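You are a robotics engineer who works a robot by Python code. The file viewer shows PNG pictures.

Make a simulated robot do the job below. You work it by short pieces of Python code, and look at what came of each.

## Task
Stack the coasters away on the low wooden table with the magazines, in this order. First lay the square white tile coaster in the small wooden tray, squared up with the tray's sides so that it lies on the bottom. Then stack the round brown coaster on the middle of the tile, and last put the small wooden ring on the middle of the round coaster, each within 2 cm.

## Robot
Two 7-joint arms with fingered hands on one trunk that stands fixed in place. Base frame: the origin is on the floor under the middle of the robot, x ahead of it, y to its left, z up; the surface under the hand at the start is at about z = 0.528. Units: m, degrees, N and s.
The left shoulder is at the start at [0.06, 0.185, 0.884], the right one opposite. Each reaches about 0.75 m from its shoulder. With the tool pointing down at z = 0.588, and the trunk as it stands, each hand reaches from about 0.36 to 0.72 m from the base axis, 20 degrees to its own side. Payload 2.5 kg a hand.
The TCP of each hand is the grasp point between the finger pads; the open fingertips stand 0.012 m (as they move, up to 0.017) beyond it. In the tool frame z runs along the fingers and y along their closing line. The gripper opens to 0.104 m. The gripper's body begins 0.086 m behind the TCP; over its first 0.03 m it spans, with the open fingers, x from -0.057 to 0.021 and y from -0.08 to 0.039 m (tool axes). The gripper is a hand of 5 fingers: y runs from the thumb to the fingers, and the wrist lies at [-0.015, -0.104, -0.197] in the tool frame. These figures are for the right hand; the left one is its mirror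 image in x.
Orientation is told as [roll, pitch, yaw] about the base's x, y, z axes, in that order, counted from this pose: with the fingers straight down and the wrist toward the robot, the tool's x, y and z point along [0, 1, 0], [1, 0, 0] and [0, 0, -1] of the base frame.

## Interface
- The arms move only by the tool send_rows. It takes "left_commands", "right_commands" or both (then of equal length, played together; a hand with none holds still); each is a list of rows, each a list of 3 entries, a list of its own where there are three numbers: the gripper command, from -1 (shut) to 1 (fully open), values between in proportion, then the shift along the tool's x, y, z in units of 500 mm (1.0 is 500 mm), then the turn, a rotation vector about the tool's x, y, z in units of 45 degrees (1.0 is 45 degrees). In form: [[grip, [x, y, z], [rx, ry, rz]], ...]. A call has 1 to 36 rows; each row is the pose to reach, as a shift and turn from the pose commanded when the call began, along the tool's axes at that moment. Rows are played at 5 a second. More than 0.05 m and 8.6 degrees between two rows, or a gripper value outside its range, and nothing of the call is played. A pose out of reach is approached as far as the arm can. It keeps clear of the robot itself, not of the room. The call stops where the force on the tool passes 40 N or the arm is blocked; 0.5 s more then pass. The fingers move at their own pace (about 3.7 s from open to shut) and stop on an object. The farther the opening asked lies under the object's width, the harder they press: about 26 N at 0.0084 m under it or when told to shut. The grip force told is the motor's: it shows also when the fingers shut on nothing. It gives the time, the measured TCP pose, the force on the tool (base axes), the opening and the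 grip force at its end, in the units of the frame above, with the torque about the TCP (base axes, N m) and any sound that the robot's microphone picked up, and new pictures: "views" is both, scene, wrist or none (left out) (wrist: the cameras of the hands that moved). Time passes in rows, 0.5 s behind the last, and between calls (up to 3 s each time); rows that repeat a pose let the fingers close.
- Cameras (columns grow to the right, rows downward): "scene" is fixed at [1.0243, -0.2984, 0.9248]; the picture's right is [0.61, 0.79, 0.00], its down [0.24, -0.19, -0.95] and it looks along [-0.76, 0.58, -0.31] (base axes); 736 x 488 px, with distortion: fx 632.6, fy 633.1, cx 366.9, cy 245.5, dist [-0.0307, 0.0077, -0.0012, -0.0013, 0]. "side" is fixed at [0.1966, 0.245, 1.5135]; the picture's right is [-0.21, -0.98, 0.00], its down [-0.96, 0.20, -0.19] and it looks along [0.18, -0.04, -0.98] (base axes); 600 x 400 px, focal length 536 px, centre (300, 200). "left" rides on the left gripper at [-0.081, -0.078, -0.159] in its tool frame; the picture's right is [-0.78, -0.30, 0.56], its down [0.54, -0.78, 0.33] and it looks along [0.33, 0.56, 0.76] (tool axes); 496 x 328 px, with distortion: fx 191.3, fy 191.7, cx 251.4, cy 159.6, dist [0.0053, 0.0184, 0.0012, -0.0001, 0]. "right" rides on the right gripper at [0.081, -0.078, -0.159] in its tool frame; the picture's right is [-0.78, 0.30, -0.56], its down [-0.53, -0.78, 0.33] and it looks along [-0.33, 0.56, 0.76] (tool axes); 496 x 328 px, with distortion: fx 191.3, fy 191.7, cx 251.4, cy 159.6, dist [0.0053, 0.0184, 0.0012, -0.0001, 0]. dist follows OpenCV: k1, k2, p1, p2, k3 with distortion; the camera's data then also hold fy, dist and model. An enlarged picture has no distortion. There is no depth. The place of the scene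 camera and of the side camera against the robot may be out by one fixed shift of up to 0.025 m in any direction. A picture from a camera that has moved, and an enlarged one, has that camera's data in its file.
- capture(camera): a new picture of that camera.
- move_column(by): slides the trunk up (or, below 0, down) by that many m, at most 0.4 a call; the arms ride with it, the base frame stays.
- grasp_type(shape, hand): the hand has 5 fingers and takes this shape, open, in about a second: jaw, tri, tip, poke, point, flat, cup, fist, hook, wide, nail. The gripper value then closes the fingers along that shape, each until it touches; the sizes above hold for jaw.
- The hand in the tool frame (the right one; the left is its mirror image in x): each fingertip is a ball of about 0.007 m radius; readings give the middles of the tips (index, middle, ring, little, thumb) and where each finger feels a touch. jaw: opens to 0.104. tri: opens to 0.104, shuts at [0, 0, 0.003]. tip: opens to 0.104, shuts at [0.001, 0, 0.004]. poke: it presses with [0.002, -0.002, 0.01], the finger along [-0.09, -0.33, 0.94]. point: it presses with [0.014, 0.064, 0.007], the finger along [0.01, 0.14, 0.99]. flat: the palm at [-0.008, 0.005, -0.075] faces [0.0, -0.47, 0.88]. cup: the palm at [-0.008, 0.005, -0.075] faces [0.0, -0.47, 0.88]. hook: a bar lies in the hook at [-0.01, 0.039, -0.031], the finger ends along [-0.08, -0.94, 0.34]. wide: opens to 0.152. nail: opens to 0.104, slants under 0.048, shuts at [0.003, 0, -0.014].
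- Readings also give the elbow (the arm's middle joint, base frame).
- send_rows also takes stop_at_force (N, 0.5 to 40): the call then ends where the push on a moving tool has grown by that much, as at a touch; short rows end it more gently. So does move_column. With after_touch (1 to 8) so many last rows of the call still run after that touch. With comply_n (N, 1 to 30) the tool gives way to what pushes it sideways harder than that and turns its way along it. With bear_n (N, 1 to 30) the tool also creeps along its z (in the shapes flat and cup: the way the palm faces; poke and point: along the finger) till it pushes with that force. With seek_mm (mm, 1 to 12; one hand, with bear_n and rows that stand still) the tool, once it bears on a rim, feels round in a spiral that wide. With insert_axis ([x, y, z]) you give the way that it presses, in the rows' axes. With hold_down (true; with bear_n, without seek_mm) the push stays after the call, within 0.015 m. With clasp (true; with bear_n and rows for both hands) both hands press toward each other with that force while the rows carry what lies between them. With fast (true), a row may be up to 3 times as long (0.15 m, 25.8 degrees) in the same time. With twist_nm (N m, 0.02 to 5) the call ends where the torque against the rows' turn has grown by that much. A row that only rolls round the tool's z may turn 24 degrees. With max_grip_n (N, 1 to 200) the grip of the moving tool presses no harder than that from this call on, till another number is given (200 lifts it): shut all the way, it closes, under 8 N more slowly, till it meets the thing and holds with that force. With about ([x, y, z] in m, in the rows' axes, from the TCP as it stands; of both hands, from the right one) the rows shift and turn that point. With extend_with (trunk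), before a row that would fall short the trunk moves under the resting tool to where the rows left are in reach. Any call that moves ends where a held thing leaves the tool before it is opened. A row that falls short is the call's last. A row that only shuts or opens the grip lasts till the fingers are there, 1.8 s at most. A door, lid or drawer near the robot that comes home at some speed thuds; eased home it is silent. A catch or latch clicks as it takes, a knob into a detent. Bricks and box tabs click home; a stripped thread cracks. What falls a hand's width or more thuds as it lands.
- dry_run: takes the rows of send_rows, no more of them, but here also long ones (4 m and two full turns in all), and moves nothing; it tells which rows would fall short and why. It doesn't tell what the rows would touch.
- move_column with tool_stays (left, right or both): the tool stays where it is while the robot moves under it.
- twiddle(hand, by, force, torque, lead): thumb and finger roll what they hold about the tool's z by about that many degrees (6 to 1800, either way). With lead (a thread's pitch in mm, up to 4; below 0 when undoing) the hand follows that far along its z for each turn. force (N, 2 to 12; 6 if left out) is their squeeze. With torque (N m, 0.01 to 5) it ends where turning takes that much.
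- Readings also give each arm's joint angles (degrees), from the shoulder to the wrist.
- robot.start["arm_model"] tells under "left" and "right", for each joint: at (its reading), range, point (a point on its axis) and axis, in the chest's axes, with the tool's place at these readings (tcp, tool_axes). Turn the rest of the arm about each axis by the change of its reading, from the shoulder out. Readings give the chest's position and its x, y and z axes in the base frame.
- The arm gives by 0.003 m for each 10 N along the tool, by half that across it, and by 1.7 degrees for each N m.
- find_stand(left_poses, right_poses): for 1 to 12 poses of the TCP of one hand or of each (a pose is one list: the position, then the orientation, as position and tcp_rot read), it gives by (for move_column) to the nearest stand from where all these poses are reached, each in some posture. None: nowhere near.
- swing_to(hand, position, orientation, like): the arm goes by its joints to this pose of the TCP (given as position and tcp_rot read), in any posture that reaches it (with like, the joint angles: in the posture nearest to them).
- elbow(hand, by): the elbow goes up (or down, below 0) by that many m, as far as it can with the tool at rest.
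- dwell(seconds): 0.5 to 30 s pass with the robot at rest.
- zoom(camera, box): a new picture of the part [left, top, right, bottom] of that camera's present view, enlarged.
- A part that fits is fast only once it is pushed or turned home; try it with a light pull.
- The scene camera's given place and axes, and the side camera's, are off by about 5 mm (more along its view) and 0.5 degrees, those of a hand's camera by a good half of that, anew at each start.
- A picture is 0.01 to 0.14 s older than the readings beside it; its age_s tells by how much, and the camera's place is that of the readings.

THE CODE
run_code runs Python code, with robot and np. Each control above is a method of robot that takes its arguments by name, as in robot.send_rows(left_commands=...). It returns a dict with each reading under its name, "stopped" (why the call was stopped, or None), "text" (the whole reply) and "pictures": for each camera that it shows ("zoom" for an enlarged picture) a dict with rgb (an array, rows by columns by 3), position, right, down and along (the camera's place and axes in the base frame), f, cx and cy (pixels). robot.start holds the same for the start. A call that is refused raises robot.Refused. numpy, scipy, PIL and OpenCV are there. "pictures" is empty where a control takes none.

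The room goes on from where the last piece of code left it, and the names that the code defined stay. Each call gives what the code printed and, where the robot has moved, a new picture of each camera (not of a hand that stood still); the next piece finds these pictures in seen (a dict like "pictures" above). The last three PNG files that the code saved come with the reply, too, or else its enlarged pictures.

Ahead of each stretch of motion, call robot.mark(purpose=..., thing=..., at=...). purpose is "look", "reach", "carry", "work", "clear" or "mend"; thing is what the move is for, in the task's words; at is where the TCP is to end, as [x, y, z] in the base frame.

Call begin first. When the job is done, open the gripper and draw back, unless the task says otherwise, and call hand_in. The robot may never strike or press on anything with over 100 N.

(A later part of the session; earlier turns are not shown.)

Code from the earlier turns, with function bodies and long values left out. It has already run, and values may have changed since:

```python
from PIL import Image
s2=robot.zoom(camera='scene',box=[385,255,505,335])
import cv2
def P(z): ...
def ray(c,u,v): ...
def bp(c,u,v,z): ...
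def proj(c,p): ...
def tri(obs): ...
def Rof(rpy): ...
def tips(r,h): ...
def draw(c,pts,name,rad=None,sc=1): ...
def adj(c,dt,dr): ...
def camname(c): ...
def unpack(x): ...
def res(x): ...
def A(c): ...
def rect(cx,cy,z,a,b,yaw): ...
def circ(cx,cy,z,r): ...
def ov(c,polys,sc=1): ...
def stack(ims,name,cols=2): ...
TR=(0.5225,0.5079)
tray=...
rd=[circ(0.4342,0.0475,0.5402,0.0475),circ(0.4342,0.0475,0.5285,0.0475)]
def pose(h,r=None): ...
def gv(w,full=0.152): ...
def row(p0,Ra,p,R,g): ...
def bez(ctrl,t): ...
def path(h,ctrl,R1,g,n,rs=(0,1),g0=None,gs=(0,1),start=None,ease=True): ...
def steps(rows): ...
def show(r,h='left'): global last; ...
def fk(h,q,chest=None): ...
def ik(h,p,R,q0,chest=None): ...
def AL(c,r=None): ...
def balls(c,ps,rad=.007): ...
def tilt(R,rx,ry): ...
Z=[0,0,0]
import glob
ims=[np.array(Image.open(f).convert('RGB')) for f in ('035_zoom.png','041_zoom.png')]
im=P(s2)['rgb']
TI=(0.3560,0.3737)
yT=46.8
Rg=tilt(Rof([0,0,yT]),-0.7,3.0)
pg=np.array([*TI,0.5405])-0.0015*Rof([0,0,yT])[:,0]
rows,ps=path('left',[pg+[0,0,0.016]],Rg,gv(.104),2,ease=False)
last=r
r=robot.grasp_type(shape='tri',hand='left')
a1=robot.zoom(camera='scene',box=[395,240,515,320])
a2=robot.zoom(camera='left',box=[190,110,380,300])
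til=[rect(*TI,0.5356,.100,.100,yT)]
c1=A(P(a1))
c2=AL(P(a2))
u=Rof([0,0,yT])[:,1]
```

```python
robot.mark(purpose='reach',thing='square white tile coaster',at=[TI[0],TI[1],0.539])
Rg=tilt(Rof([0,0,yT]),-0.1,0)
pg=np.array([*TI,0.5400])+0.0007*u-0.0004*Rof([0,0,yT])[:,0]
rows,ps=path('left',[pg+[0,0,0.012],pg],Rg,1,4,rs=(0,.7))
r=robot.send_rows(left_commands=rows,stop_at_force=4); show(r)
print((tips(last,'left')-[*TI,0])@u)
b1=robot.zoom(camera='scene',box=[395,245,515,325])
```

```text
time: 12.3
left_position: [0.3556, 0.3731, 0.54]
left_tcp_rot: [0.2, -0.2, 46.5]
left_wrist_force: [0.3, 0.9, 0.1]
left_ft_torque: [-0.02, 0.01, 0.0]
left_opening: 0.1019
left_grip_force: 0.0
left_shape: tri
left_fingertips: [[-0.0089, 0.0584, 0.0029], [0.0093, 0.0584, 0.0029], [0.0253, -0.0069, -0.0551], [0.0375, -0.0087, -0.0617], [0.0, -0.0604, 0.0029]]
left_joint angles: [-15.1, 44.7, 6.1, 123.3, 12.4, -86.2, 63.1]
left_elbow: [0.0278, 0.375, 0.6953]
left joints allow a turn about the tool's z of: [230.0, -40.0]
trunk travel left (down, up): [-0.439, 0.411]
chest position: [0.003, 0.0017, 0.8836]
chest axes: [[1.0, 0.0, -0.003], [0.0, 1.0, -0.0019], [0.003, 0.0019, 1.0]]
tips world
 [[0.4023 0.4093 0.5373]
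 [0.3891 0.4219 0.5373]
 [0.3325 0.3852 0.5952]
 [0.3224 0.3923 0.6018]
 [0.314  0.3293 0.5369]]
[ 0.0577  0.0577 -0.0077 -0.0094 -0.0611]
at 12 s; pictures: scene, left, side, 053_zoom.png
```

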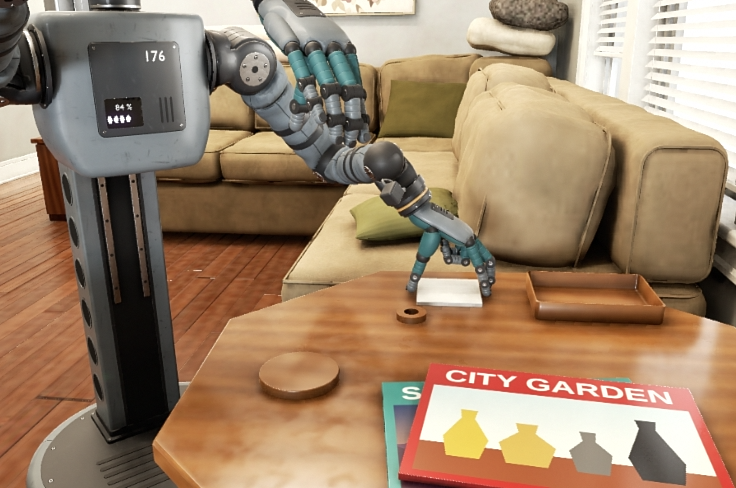

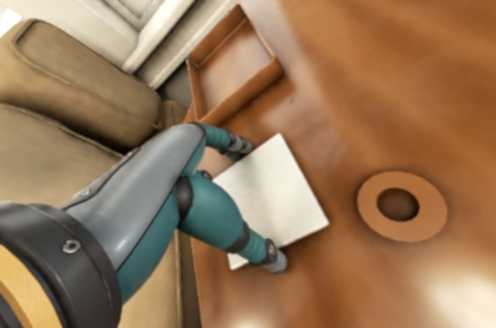

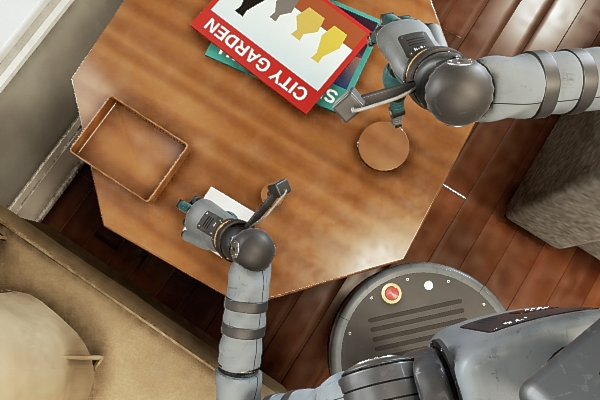

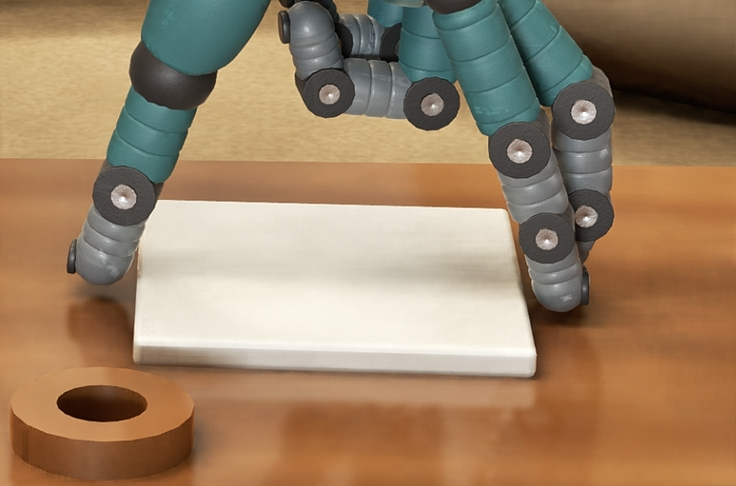

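```python
gT=gv(.088,.104)
r=robot.send_rows(left_commands=[[1,Z,Z]]*3+[[gT,Z,Z]]*4,max_grip_n=5,bear_n=6); show(r)
print((tips(last,'left')-[*TI,0])@u)
b2=robot.zoom(camera='scene',box=[395,245,515,325])
```

```text
time: 14.5
left_position: [0.3584, 0.3753, 0.5387]
left_tcp_rot: [0.0, -0.9, 46.5]
left_wrist_force: [1.6, -0.5, 7.0]
left_mean force: [-0.29, 0.22, 5.22]
left_ft_torque: [0.17, -0.09, -0.02]
left_opening: 0.0935
left_grip_force: 5.4
left_shape: tri
left_fingertips: [[-0.0089, 0.0551, 0.0031], [0.0094, 0.0561, 0.0033], [0.0249, -0.0071, -0.0631], [0.0371, -0.0063, -0.0676], [-0.0004, -0.0569, 0.0023]]
left_touch: [[-0.0089, 0.0496, 0.0025], [0.0116, 0.0581, 0.011], -, -, [-0.0004, -0.0514, 0.0031]]
left_joint angles: [-15.3, 44.4, 5.8, 122.9, 11.3, -85.3, 63.3]
left_elbow: [0.0305, 0.3761, 0.6953]
left joints allow a turn about the tool's z of: [90.0, -40.0]
trunk travel left (down, up): [-0.439, 0.411]
chest position: [0.0026, 0.0012, 0.8836]
chest axes: [[1.0, 0.0, -0.0025], [0.0, 1.0, -0.0014], [0.0025, 0.0014, 1.0]]
tips world
 [[0.4028 0.4092 0.5365]
 [0.3902 0.4225 0.5363]
 [0.3348 0.3866 0.6017]
 [0.3264 0.3955 0.6062]
 [0.3196 0.3338 0.5355]]
[ 0.0579  0.059  -0.0052 -0.0044 -0.054 ]
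at 14 s; pictures: scene, left, side, 056_zoom.png
```

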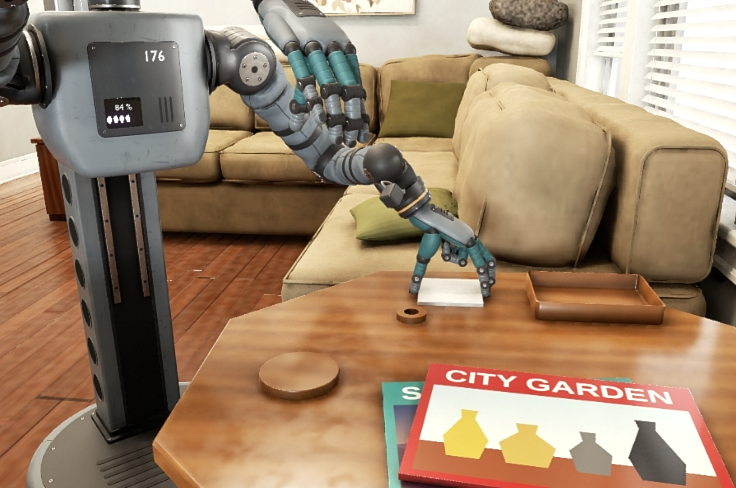

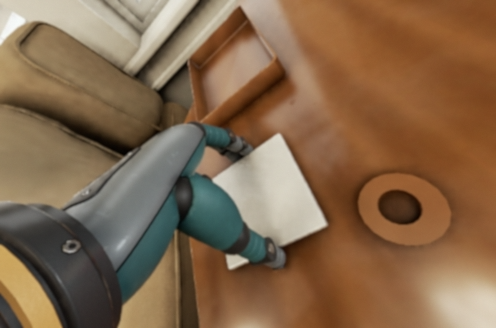

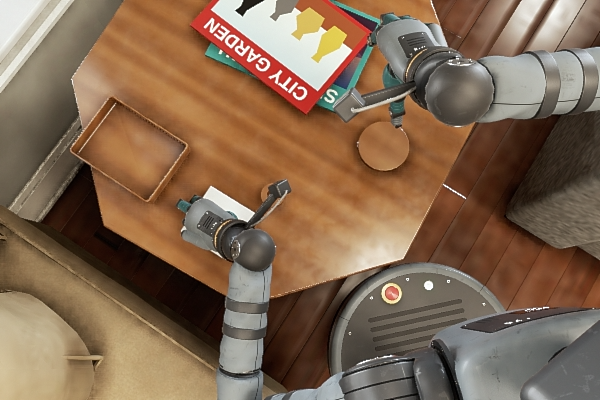

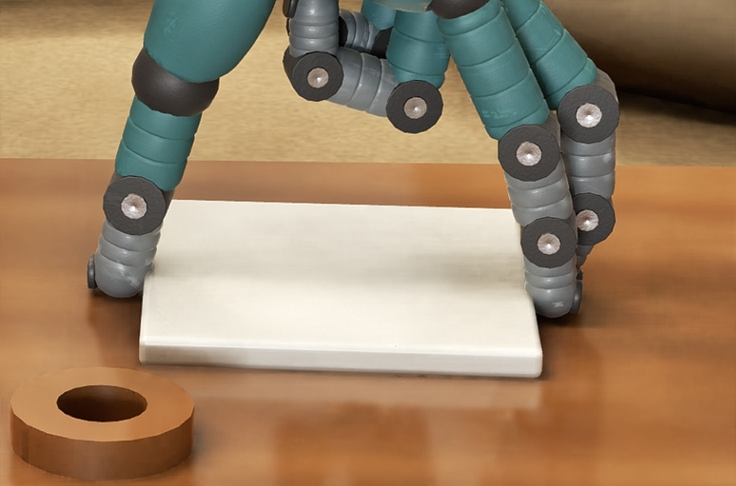

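```python
grip_r=last
robot.mark(purpose='carry',thing='square white tile coaster',at=[TR[0],TR[1],0.543])
p0,Ra=pose('left')
rows=[row(p0,Ra,p0+[0,0,dz],Ra,gT) for dz in (0.001,0.002,0.004,0.007,0.011,0.015)]
r=robot.send_rows(left_commands=rows); show(r)
b3=robot.zoom(camera='scene',box=[395,245,515,325]); a2=robot.zoom(camera='left',box=[190,110,380,300])
```

```text
time: 16.1
left_position: [0.3577, 0.3739, 0.5498]
left_tcp_rot: [0.1, -0.2, 46.5]
left_wrist_force: [1.2, 0.0, 0.2]
left_ft_torque: [-0.01, 0.03, 0.0]
left_opening: 0.0935
left_grip_force: 5.0
left_shape: tri
left_fingertips: [[-0.0084, 0.0543, 0.004], [0.0087, 0.0546, 0.0044], [0.0251, -0.0061, -0.064], [0.0368, -0.0065, -0.0693], [-0.0004, -0.0569, 0.0023]]
left_touch: [[-0.009, 0.048, 0.0031], [0.0082, 0.0489, 0.0039], -, -, [-0.001, -0.0509, 0.002]]
left_joint angles: [-14.4, 45.2, 7.0, 124.6, 13.6, -88.2, 62.6]
left_elbow: [0.0316, 0.3792, 0.697]
left joints allow a turn about the tool's z of: [230.0, -190.0]
trunk travel left (down, up): [-0.439, 0.411]
chest position: [0.0031, 0.0017, 0.8836]
chest axes: [[1.0, 0.0, -0.003], [0.0, 1.0, -0.002], [0.003, 0.002, 1.0]]
tips world
 [[0.4012 0.4075 0.546 ]
 [0.389  0.4195 0.5456]
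 [0.3352 0.3865 0.6138]
 [0.3265 0.3943 0.6191]
 [0.3188 0.3324 0.5473]]
at 16 s; pictures: scene, left, side, 059_zoom.png, 060_zoom.png
```

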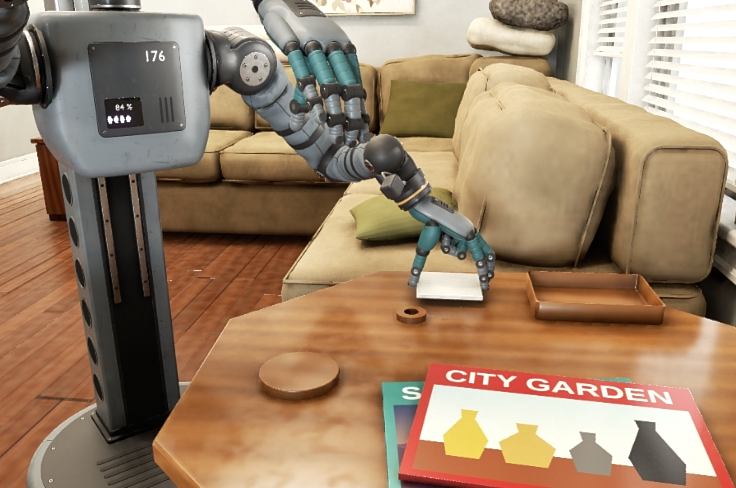

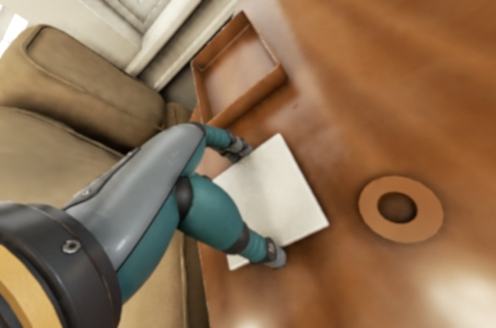

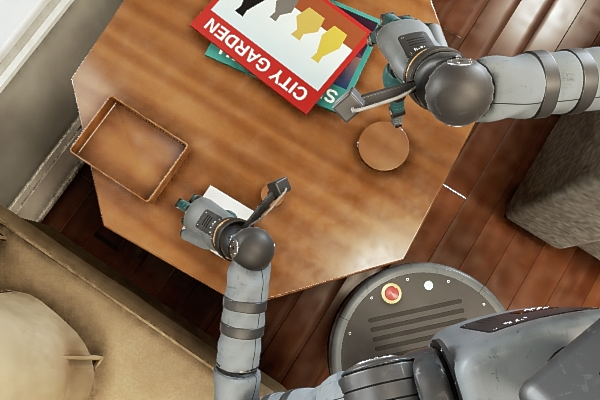

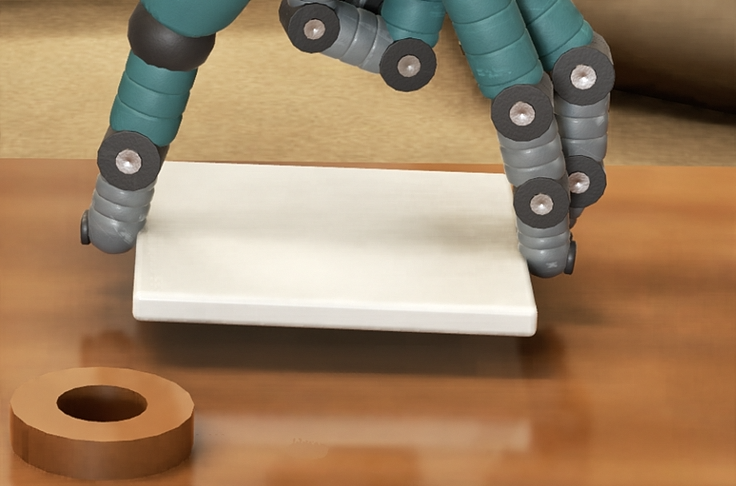

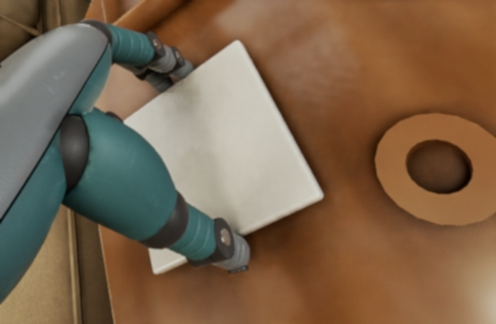

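```python
c2=AL(P(a2)); c1=A(P(b3))
for nm,(uu,v) in dict(A=(537,316),B=(133,300),D=(505,173)).items(): print(nm,bp(c1,uu,v,0.5465))
yR=45.2; uR=Rof([0,0,yR])[:,1]; vR=Rof([0,0,yR])[:,0]; Tc=np.array([*TR,0])
p0,Ra=pose('left')
pe=Tc+0.0013*uR+[0,0,0.553]
def up(p,z): return np.array([p[0],p[1],z])
Rp=tilt(Rof([0,0,yR-0.1]),-0.8,0)
rows,ps=path('left',[up(p0,.595),up(p0,.595),up(pe,.6),up(pe,.6),pe],Rp,gT,17)
for p in ps: print(((p-Tc)@uR).round(4),((p-Tc)@vR).round(4),p[2].round(4))
print(steps(rows),robot.dry_run(left_commands=rows)['text'])
```

```text
A [0.4271 0.3745 0.5465]
B [0.3567 0.3043 0.5465]
D [0.353  0.443  0.5465]
-0.2112 0.0225 0.552
-0.2111 0.0225 0.5587
-0.2091 0.0223 0.5693
-0.1996 0.0213 0.58
-0.1831 0.0195 0.5866
-0.1629 0.0174 0.5904
-0.1406 0.015 0.5929
-0.1169 0.0125 0.5943
-0.0928 0.01 0.5948
-0.0691 0.0075 0.5944
-0.0466 0.0051 0.5929
-0.0264 0.0029 0.5898
-0.0097 0.0012 0.5835
-0.0006 0.0002 0.5725
0.0012 0.0 0.5619
0.0013 0.0 0.5552
0.0013 -0.0 0.553
(np.float64(0.024263306717424986), np.float64(0.1409148092938014)) every row is in reach
left fingertips at the last pose, as now bent (base frame): [[0.567, 0.542, 0.551], [0.555, 0.554, 0.551], [0.5, 0.522, 0.618], [0.491, 0.53, 0.623], [0.483, 0.468, 0.551]]
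at 16 s; pictures: scene, side
```

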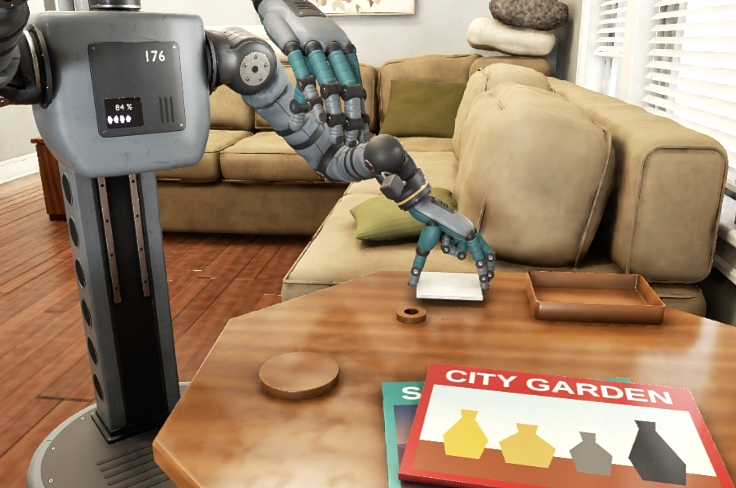

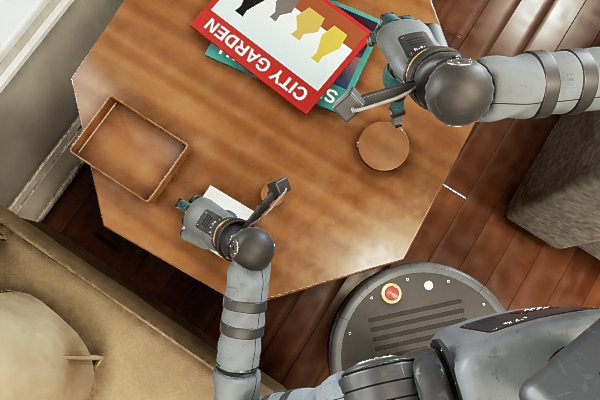

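```python
r=robot.send_rows(left_commands=rows); show(r)
b3=robot.zoom(camera='scene',box=[515,245,675,335]); a2=robot.zoom(camera='left',box=[170,80,390,310]); a3=robot.zoom(camera='side',box=[60,85,210,215])
til=[rect(*TR,0.5495,.100,.100,yR)]
stack([ov(A(P(b3)),tray[:2]+til),ov(AL(P(a2)),tray[:2]+til,1.48),ov(A(P(a3)),tray[:2]+til,1.2)],'a.png')
```

```text
time: 19.9
left_position: [0.5236, 0.5101, 0.5545]
left_tcp_rot: [0.0, -0.8, 45.4]
left_wrist_force: [0.2, -0.1, -1.1]
left_ft_torque: [0.04, 0.0, 0.02]
left_opening: 0.0928
left_grip_force: 4.8
left_shape: tri
left_fingertips: [[-0.0093, 0.0534, 0.0027], [0.0087, 0.0546, 0.0044], [0.0245, -0.0052, -0.0638], [0.0368, -0.0065, -0.0693], [-0.0004, -0.0569, 0.0023]]
left_touch: [[-0.0094, 0.0485, 0.0029], [0.009, 0.0498, 0.0047], -, -, [0.0, -0.0513, 0.0015]]
left_joint angles: [35.2, 43.6, -9.2, 61.0, 20.0, -65.5, 35.1]
left_elbow: [0.192, 0.3688, 0.7352]
left joints allow a turn about the tool's z of: [50.0, -50.0]
trunk travel left (down, up): [-0.439, 0.411]
chest position: [0.0037, 0.0025, 0.8844]
chest axes: [[1.0, 0.0, -0.0041], [0.0, 1.0, -0.0024], [0.0041, 0.0024, 1.0]]
tips world
 [[0.5677 0.5416 0.5525]
 [0.5558 0.5551 0.5509]
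 [0.5019 0.523  0.6182]
 [0.4922 0.5306 0.6237]
 [0.484  0.4693 0.5514]]
at 20 s; pictures: scene, left, side, a.png
```

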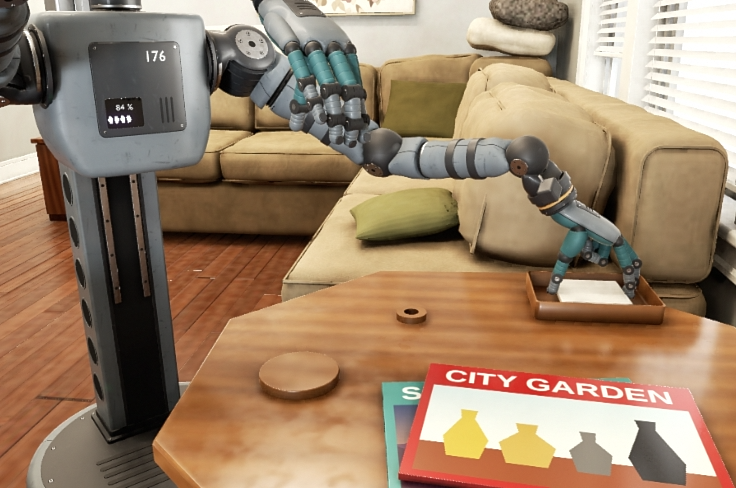

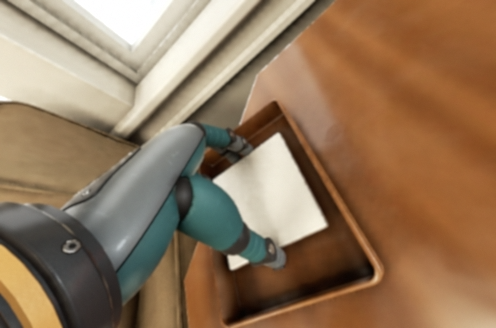

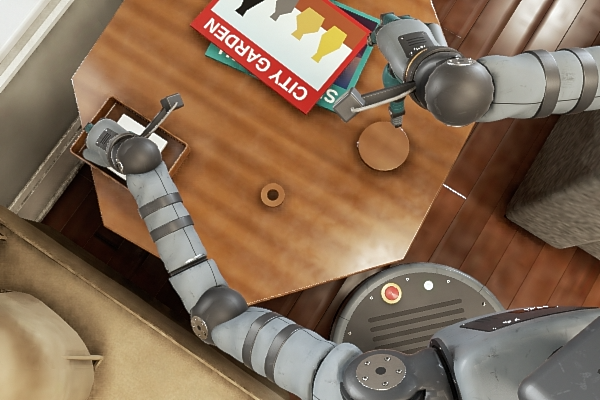

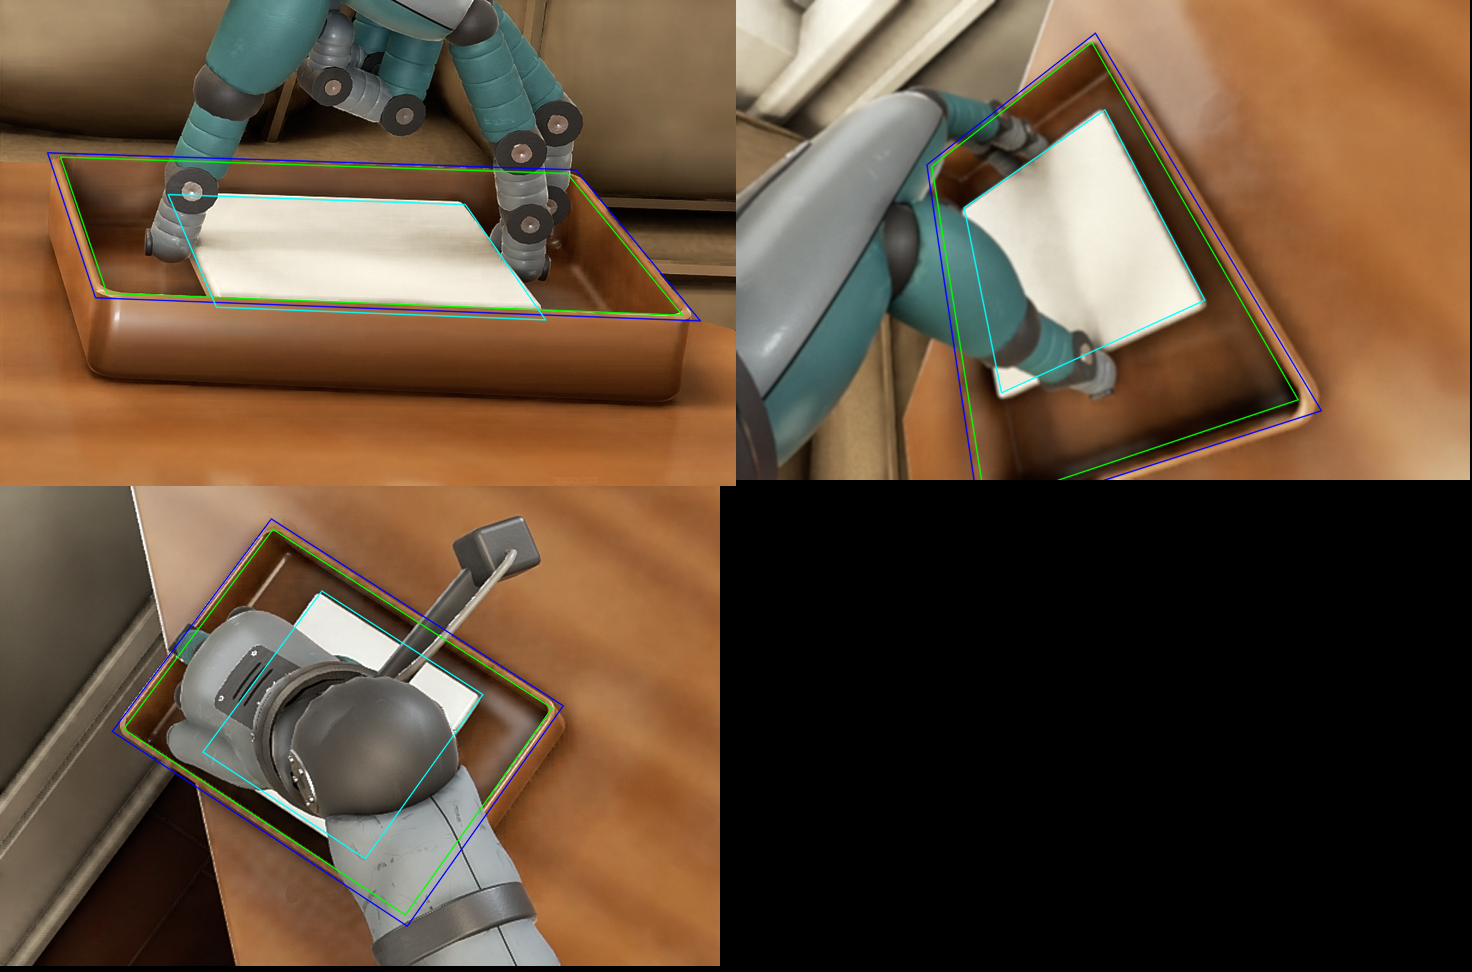

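```python
p0,Ra=pose('left')
rows=[row(p0,Ra,p0-[0,0,dz],Ra,gT) for dz in (0.003,0.006,0.008,0.0095,0.011,0.012,0.013,0.014,0.015,0.016)]
r=robot.send_rows(left_commands=rows,stop_at_force=2.5); show(r)
b3=robot.zoom(camera='scene',box=[515,245,675,335])
```

```text
time: 22.0
left_position: [0.5228, 0.5095, 0.5422]
left_tcp_rot: [0.0, -0.9, 45.4]
left_wrist_force: [0.5, 0.4, 2.0]
left_ft_torque: [0.05, -0.09, -0.05]
left_opening: 0.0919
left_grip_force: 5.1
left_shape: tri
left_fingertips: [[-0.0093, 0.0534, 0.0027], [0.0091, 0.0558, 0.0033], [0.0245, -0.0052, -0.0638], [0.0368, -0.0065, -0.0693], [-0.0011, -0.0571, 0.0021]]
left_touch: [[-0.0088, 0.0497, 0.0037], [0.0103, 0.0534, 0.008], -, -, [-0.0008, -0.0505, 0.0022]]
left_joint angles: [34.7, 42.8, -9.5, 59.3, 19.3, -63.4, 35.3]
left_elbow: [0.1897, 0.3653, 0.7305]
left joints allow a turn about the tool's z of: [50.0, -50.0]
trunk travel left (down, up): [-0.439, 0.411]
chest position: [0.0035, 0.0023, 0.8844]
chest axes: [[1.0, 0.0001, -0.0038], [-0.0001, 1.0, -0.0022], [0.0038, 0.0022, 1.0]]
stopped in row 8 (left hand): the force on the tool changed by as much as was asked; the commanded pose now lies on the row's line, as far along as the tool got
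tips world
 [[0.5669 0.541  0.5403]
 [0.5555 0.5557 0.5398]
 [0.501  0.5223 0.6059]
 [0.4913 0.5299 0.6114]
 [0.4835 0.4681 0.5392]]
at 22 s; pictures: scene, left, side, 070_zoom.png
```

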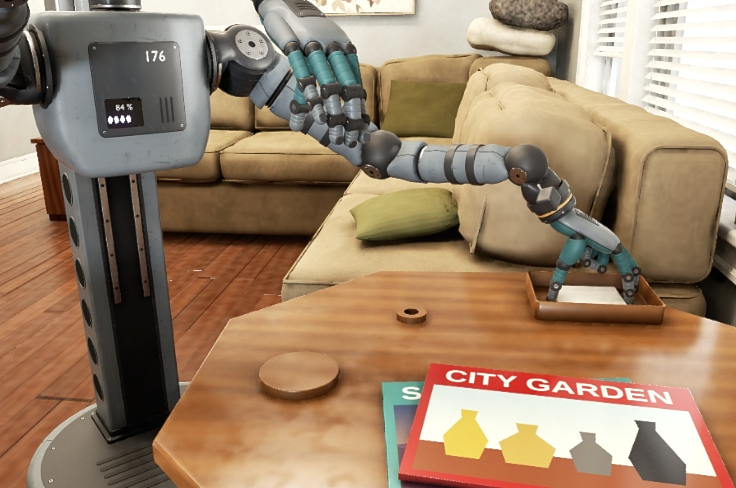

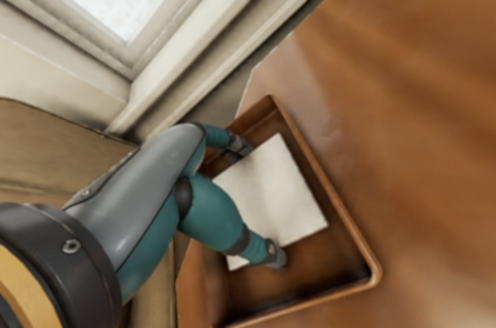

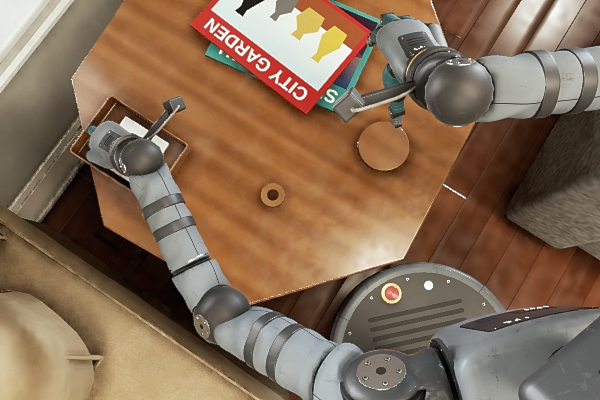

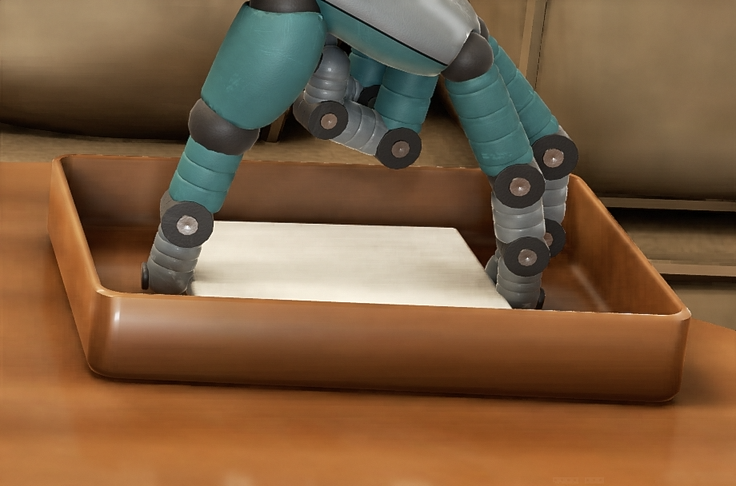

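```python
p0,Ra=pose('left')
robot.mark(purpose='clear',thing='square white tile coaster',at=[float(p0[0]),float(p0[1]),0.585])
rows=[row(p0,Ra,p0+[0,0,dz],Ra,1) for dz in (0.0005,0.001,0.002,0.005,0.014,0.028,0.043)]
r=robot.send_rows(left_commands=rows); show(r)
RC=(0.4342,0.0475); yC=0.0
pL,_=pose('left')
uC=Rof([0,0,yC])[:,1]
pc=np.array([*RC,0.562])+0.001*uC
rl,ps=path('left',[up(pL,.625),up(pc,.63),up(pc,.62),pc],Rof([0,0,yC]),1,17)
rr,_=path('right',[[0.44,-0.17,0.83]],Rof([0,0,0]),1,12); rr+= [rr[-1]]*5
print(ps); print(steps(rl),steps(rr)); print(robot.dry_run(left_commands=rl,right_commands=rr)['text'])
a2=robot.zoom(camera='left',box=[170,80,390,310])
```

```text
time: 24.7
left_position: [0.5228, 0.5095, 0.5866]
left_tcp_rot: [0.0, -0.8, 45.4]
left_wrist_force: [0.3, 0.0, 0.5]
left_ft_torque: [0.01, -0.02, 0.01]
left_opening: 0.1003
left_grip_force: 0.1
left_shape: tri
left_fingertips: [[-0.0083, 0.0591, 0.0027], [0.0084, 0.0592, 0.0035], [0.0252, -0.0071, -0.0566], [0.0363, -0.0083, -0.0615], [-0.0007, -0.0607, 0.001]]
left_joint angles: [36.8, 45.4, -8.3, 64.9, 21.1, -70.9, 34.2]
left_elbow: [0.1884, 0.3738, 0.7446]
left joints allow a turn about the tool's z of: [60.0, -50.0]
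trunk travel left (down, up): [-0.439, 0.411]
chest position: [0.0036, 0.0024, 0.8844]
chest axes: [[1.0, 0.0, -0.0039], [0.0, 1.0, -0.0023], [0.0039, 0.0023, 1.0]]
tips world
 [[0.5702 0.5458 0.5847]
 [0.5584 0.5576 0.5839]
 [0.4993 0.5216 0.6431]
 [0.4905 0.5285 0.648 ]
 [0.4807 0.4658 0.5848]]
[[0.5225 0.5077 0.5904]
 [0.5204 0.4968 0.5965]
 [0.5167 0.4771 0.602 ]
 [0.5115 0.4498 0.6067]
 [0.5051 0.4162 0.6109]
 [0.4977 0.3773 0.6143]
 [0.4896 0.3346 0.617 ]
 [0.4811 0.2895 0.6188]
 [0.4724 0.2436 0.6197]
 [0.4638 0.1985 0.6194]
 [0.4557 0.1557 0.6178]
 [0.4484 0.1169 0.6144]
 [0.442  0.0835 0.6081]
 [0.4373 0.0585 0.5966]
 [0.4354 0.0484 0.579 ]
 [0.4352 0.0475 0.5663]
 [0.4352 0.0475 0.562 ]]
(np.float64(0.04671358733331949), np.float64(4.18959943476689)) (np.float64(0.03278408342469364), np.float64(0.03168950164580821))
every row is in reach
left fingertips at the last pose, as now bent (base frame): [[0.492, 0.039, 0.558], [0.492, 0.056, 0.557], [0.426, 0.072, 0.617], [0.425, 0.083, 0.623], [0.373, 0.046, 0.559]]
right fingertips at the last pose, as now bent (base frame): [[0.497, -0.165, 0.828], [0.498, -0.182, 0.827], [0.498, -0.199, 0.831], [0.496, -0.214, 0.849], [0.38, -0.172, 0.828]]
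at 25 s; pictures: scene, left, side, 074_zoom.png
```

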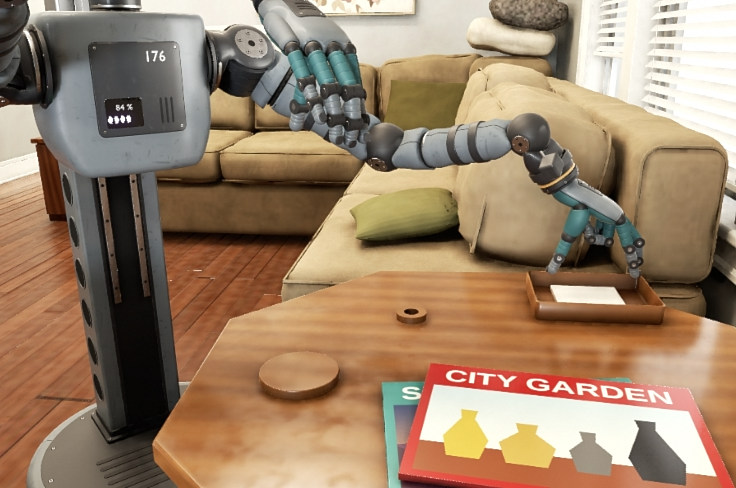

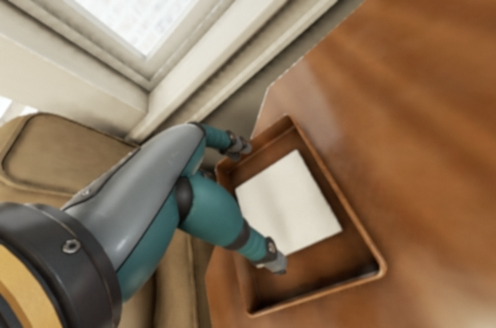

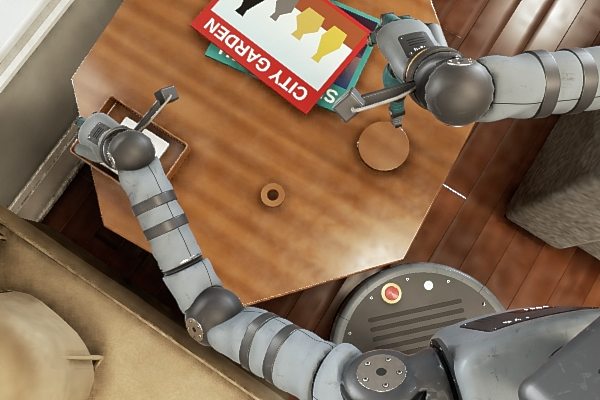

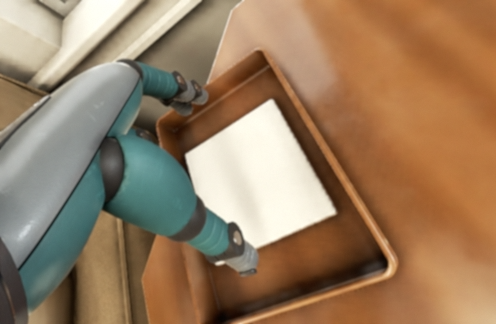

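```python
robot.mark(purpose='reach',thing='round brown coaster',at=[RC[0],RC[1],0.540])
r=robot.send_rows(left_commands=rl,right_commands=rr); show(r,'both')
b1=robot.zoom(camera='scene',box=[235,315,365,410]); a2=robot.zoom(camera='left',box=[190,110,380,300])
a3=robot.zoom(camera='side',box=[60,85,210,215]); b3=robot.zoom(camera='scene',box=[515,245,675,335])
til=[rect(*TR,0.5395,.100,.100,yR)]
c1=A(P(b1));c2=AL(P(a2))
stack([ov(c1,rd+balls(c1,tips(last,'left'))),ov(c2,rd+balls(c2,tips(last,'left')),1.48),ov(A(P(a3)),tray[:2]+til,1.2),ov(A(P(b3)),tray[:2]+til)],'a.png')
```

```text
time: 29.0
left_position: [0.4336, 0.0472, 0.5603]
left_tcp_rot: [0.2, 0.0, -0.1]
left_wrist_force: [-0.5, -0.1, -1.0]
left_ft_torque: [0.03, 0.03, -0.05]
left_opening: 0.1003
left_grip_force: 0.1
left_shape: tri
left_fingertips: [[-0.0083, 0.0591, 0.0027], [0.0084, 0.0592, 0.0035], [0.0252, -0.0071, -0.0566], [0.0363, -0.0083, -0.0615], [-0.0007, -0.0607, 0.001]]
left_joint angles: [27.2, 18.2, -46.5, 114.2, 4.8, -94.1, 49.2]
left_elbow: [0.1909, 0.2561, 0.659]
right_position: [0.4393, -0.1729, 0.832]
right_tcp_rot: [0.0, 0.1, -0.2]
right_wrist_force: [0.8, 1.2, -0.1]
right_ft_torque: [-0.04, -0.03, 0.0]
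right_opening: 0.1036
right_grip_force: 0.0
right_shape: jaw
right_fingertips: [[0.0061, 0.0579, 0.0028], [-0.0115, 0.0586, 0.0031], [-0.0279, 0.0589, 0.0004], [-0.0429, 0.0571, -0.019], [0.0007, -0.0589, 0.002]]
right_joint angles: [110.8, 56.0, -81.2, 117.2, -100.2, 90.0, -119.5]
right_elbow: [0.2171, -0.3988, 0.9475]
left joints allow a turn about the tool's z of: [220.0, -40.0]
right joints allow a turn about the tool's z of: [130.0, -40.0]
trunk travel left (down, up): [-0.439, 0.411]
chest position: [0.0026, 0.0006, 0.8851]
chest axes: [[1.0, 0.0, -0.0033], [0.0, 1.0, 0.0008], [0.0033, -0.0008, 1.0]]
tips world
 [[0.4927 0.0388 0.5576]
 [0.4928 0.0555 0.5568]
 [0.4265 0.0722 0.617 ]
 [0.4254 0.0833 0.6219]
 [0.3729 0.0466 0.5593]]
at 29 s; pictures: scene, right, left, side, a.png
```

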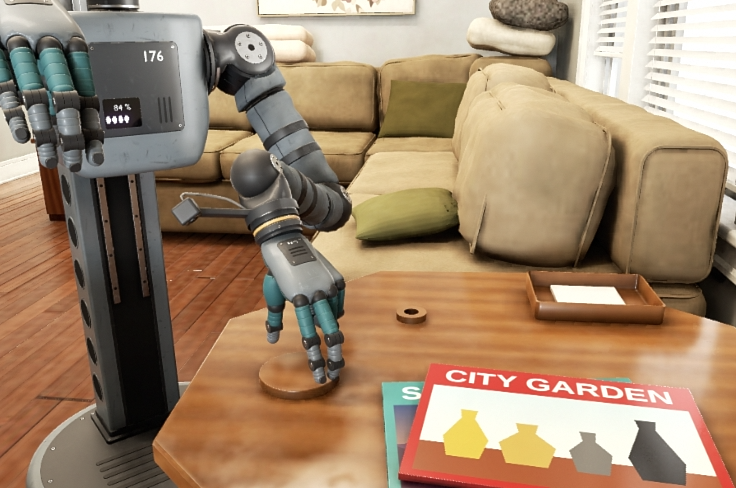

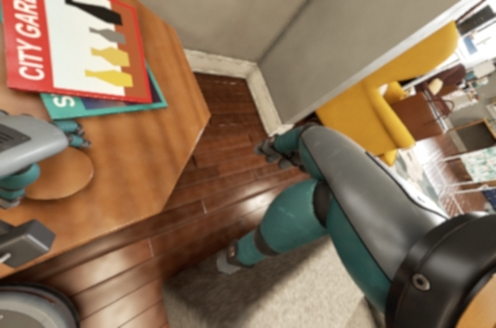

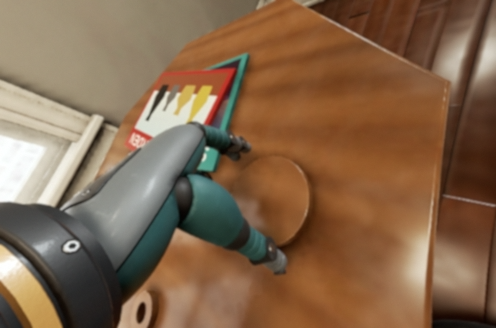

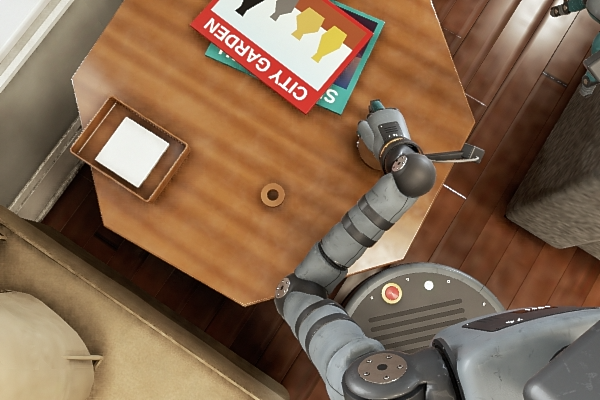

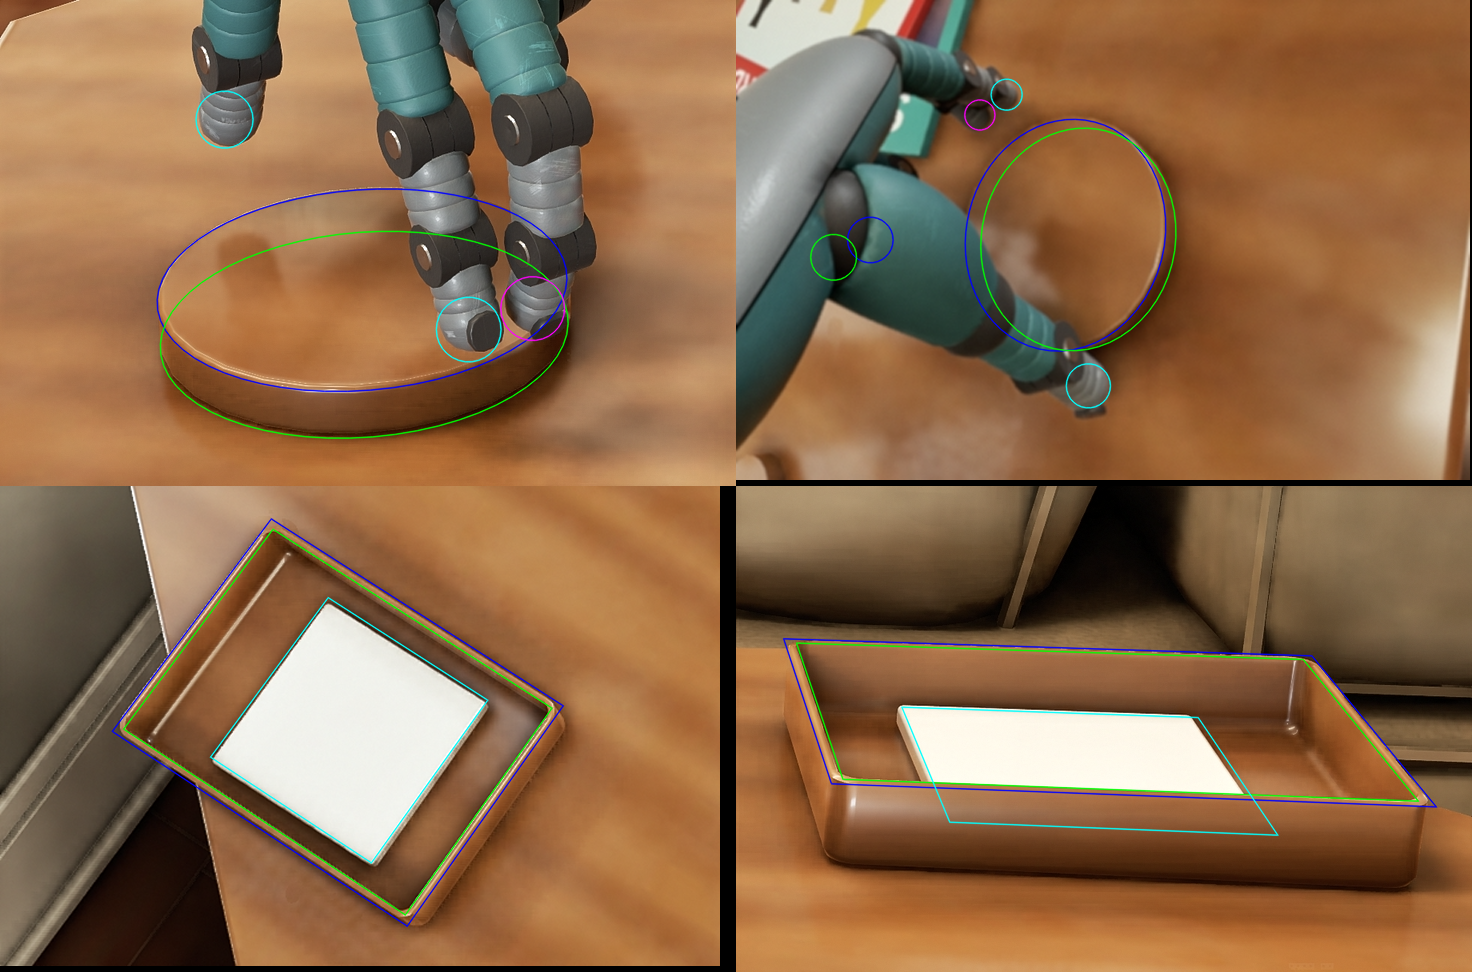

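```python
RC=(0.4345,0.0472)
Rg=tilt(Rof([0,0,0]),-0.7,0)
pg=np.array([*RC,0.5398])+0.0008*uC
rows,ps=path('left',[pg+[0,0,0.014],pg],Rg,1,5,rs=(0,.7))
r=robot.send_rows(left_commands=rows,stop_at_force=4); show(r)
if r['left_position'][2]<0.5412:
    gC=gv(.082,.104)
    r=robot.send_rows(left_commands=[[gC,Z,Z]]*3,max_grip_n=5); show(r)
b1=robot.zoom(camera='scene',box=[235,315,365,410]); a2=robot.zoom(camera='left',box=[190,110,380,300])
```

```text
time: 30.4
left_position: [0.4338, 0.0468, 0.5403]
left_tcp_rot: [-0.3, -0.8, -0.1]
left_wrist_force: [-0.5, 0.0, -0.3]
left_ft_torque: [-0.02, 0.04, 0.02]
left_opening: 0.1003
left_grip_force: 0.0
left_shape: tri
left_fingertips: [[-0.0083, 0.0591, 0.0027], [0.0084, 0.0592, 0.0035], [0.0252, -0.0071, -0.0566], [0.0363, -0.0083, -0.0615], [-0.0007, -0.0607, 0.001]]
left_joint angles: [24.8, 18.9, -47.3, 112.0, 2.9, -89.0, 50.2]
left_elbow: [0.1825, 0.2584, 0.6535]
left joints allow a turn about the tool's z of: [210.0, -50.0]
trunk travel left (down, up): [-0.439, 0.411]
chest position: [0.0026, 0.0006, 0.8851]
chest axes: [[1.0, 0.0, -0.0033], [0.0, 1.0, 0.0008], [0.0033, -0.0008, 1.0]]
tips world
 [[0.4929 0.0384 0.5385]
 [0.4931 0.0551 0.5376]
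 [0.426  0.0723 0.5967]
 [0.4247 0.0834 0.6015]
 [0.3731 0.0462 0.5385]]
time: 31.9
left_position: [0.434, 0.047, 0.5405]
left_tcp_rot: [-0.3, -0.9, -0.1]
left_wrist_force: [0.4, -0.1, 1.1]
left_mean force: [0.01, -0.08, 0.07]
left_ft_torque: [-0.01, -0.03, 0.01]
left_opening: 0.0905
left_grip_force: 5.2
left_shape: tri
left_fingertips: [[-0.0086, 0.0513, 0.0042], [0.0091, 0.0505, 0.004], [0.0238, -0.0061, -0.0612], [0.0354, -0.0073, -0.0668], [0.0001, -0.054, 0.0035]]
left_touch: [[-0.0081, 0.046, 0.0028], [0.0068, 0.0469, 0.004], -, -, [-0.0003, -0.047, 0.0013]]
left_joint angles: [24.8, 18.9, -47.3, 112.1, 2.8, -89.1, 50.2]
left_elbow: [0.1825, 0.2584, 0.6535]
left joints allow a turn about the tool's z of: [210.0, -50.0]
trunk travel left (down, up): [-0.439, 0.411]
chest position: [0.0026, 0.0006, 0.8851]
chest axes: [[1.0, 0.0, -0.0033], [0.0, 1.0, 0.0008], [0.0033, -0.0008, 1.0]]
tips world
 [[0.4853 0.0383 0.5372]
 [0.4846 0.056  0.5372]
 [0.427  0.0711 0.6015]
 [0.4257 0.0828 0.607 ]
 [0.3801 0.0472 0.5362]]
at 32 s; pictures: scene, left, side, 084_zoom.png, 085_zoom.png
```

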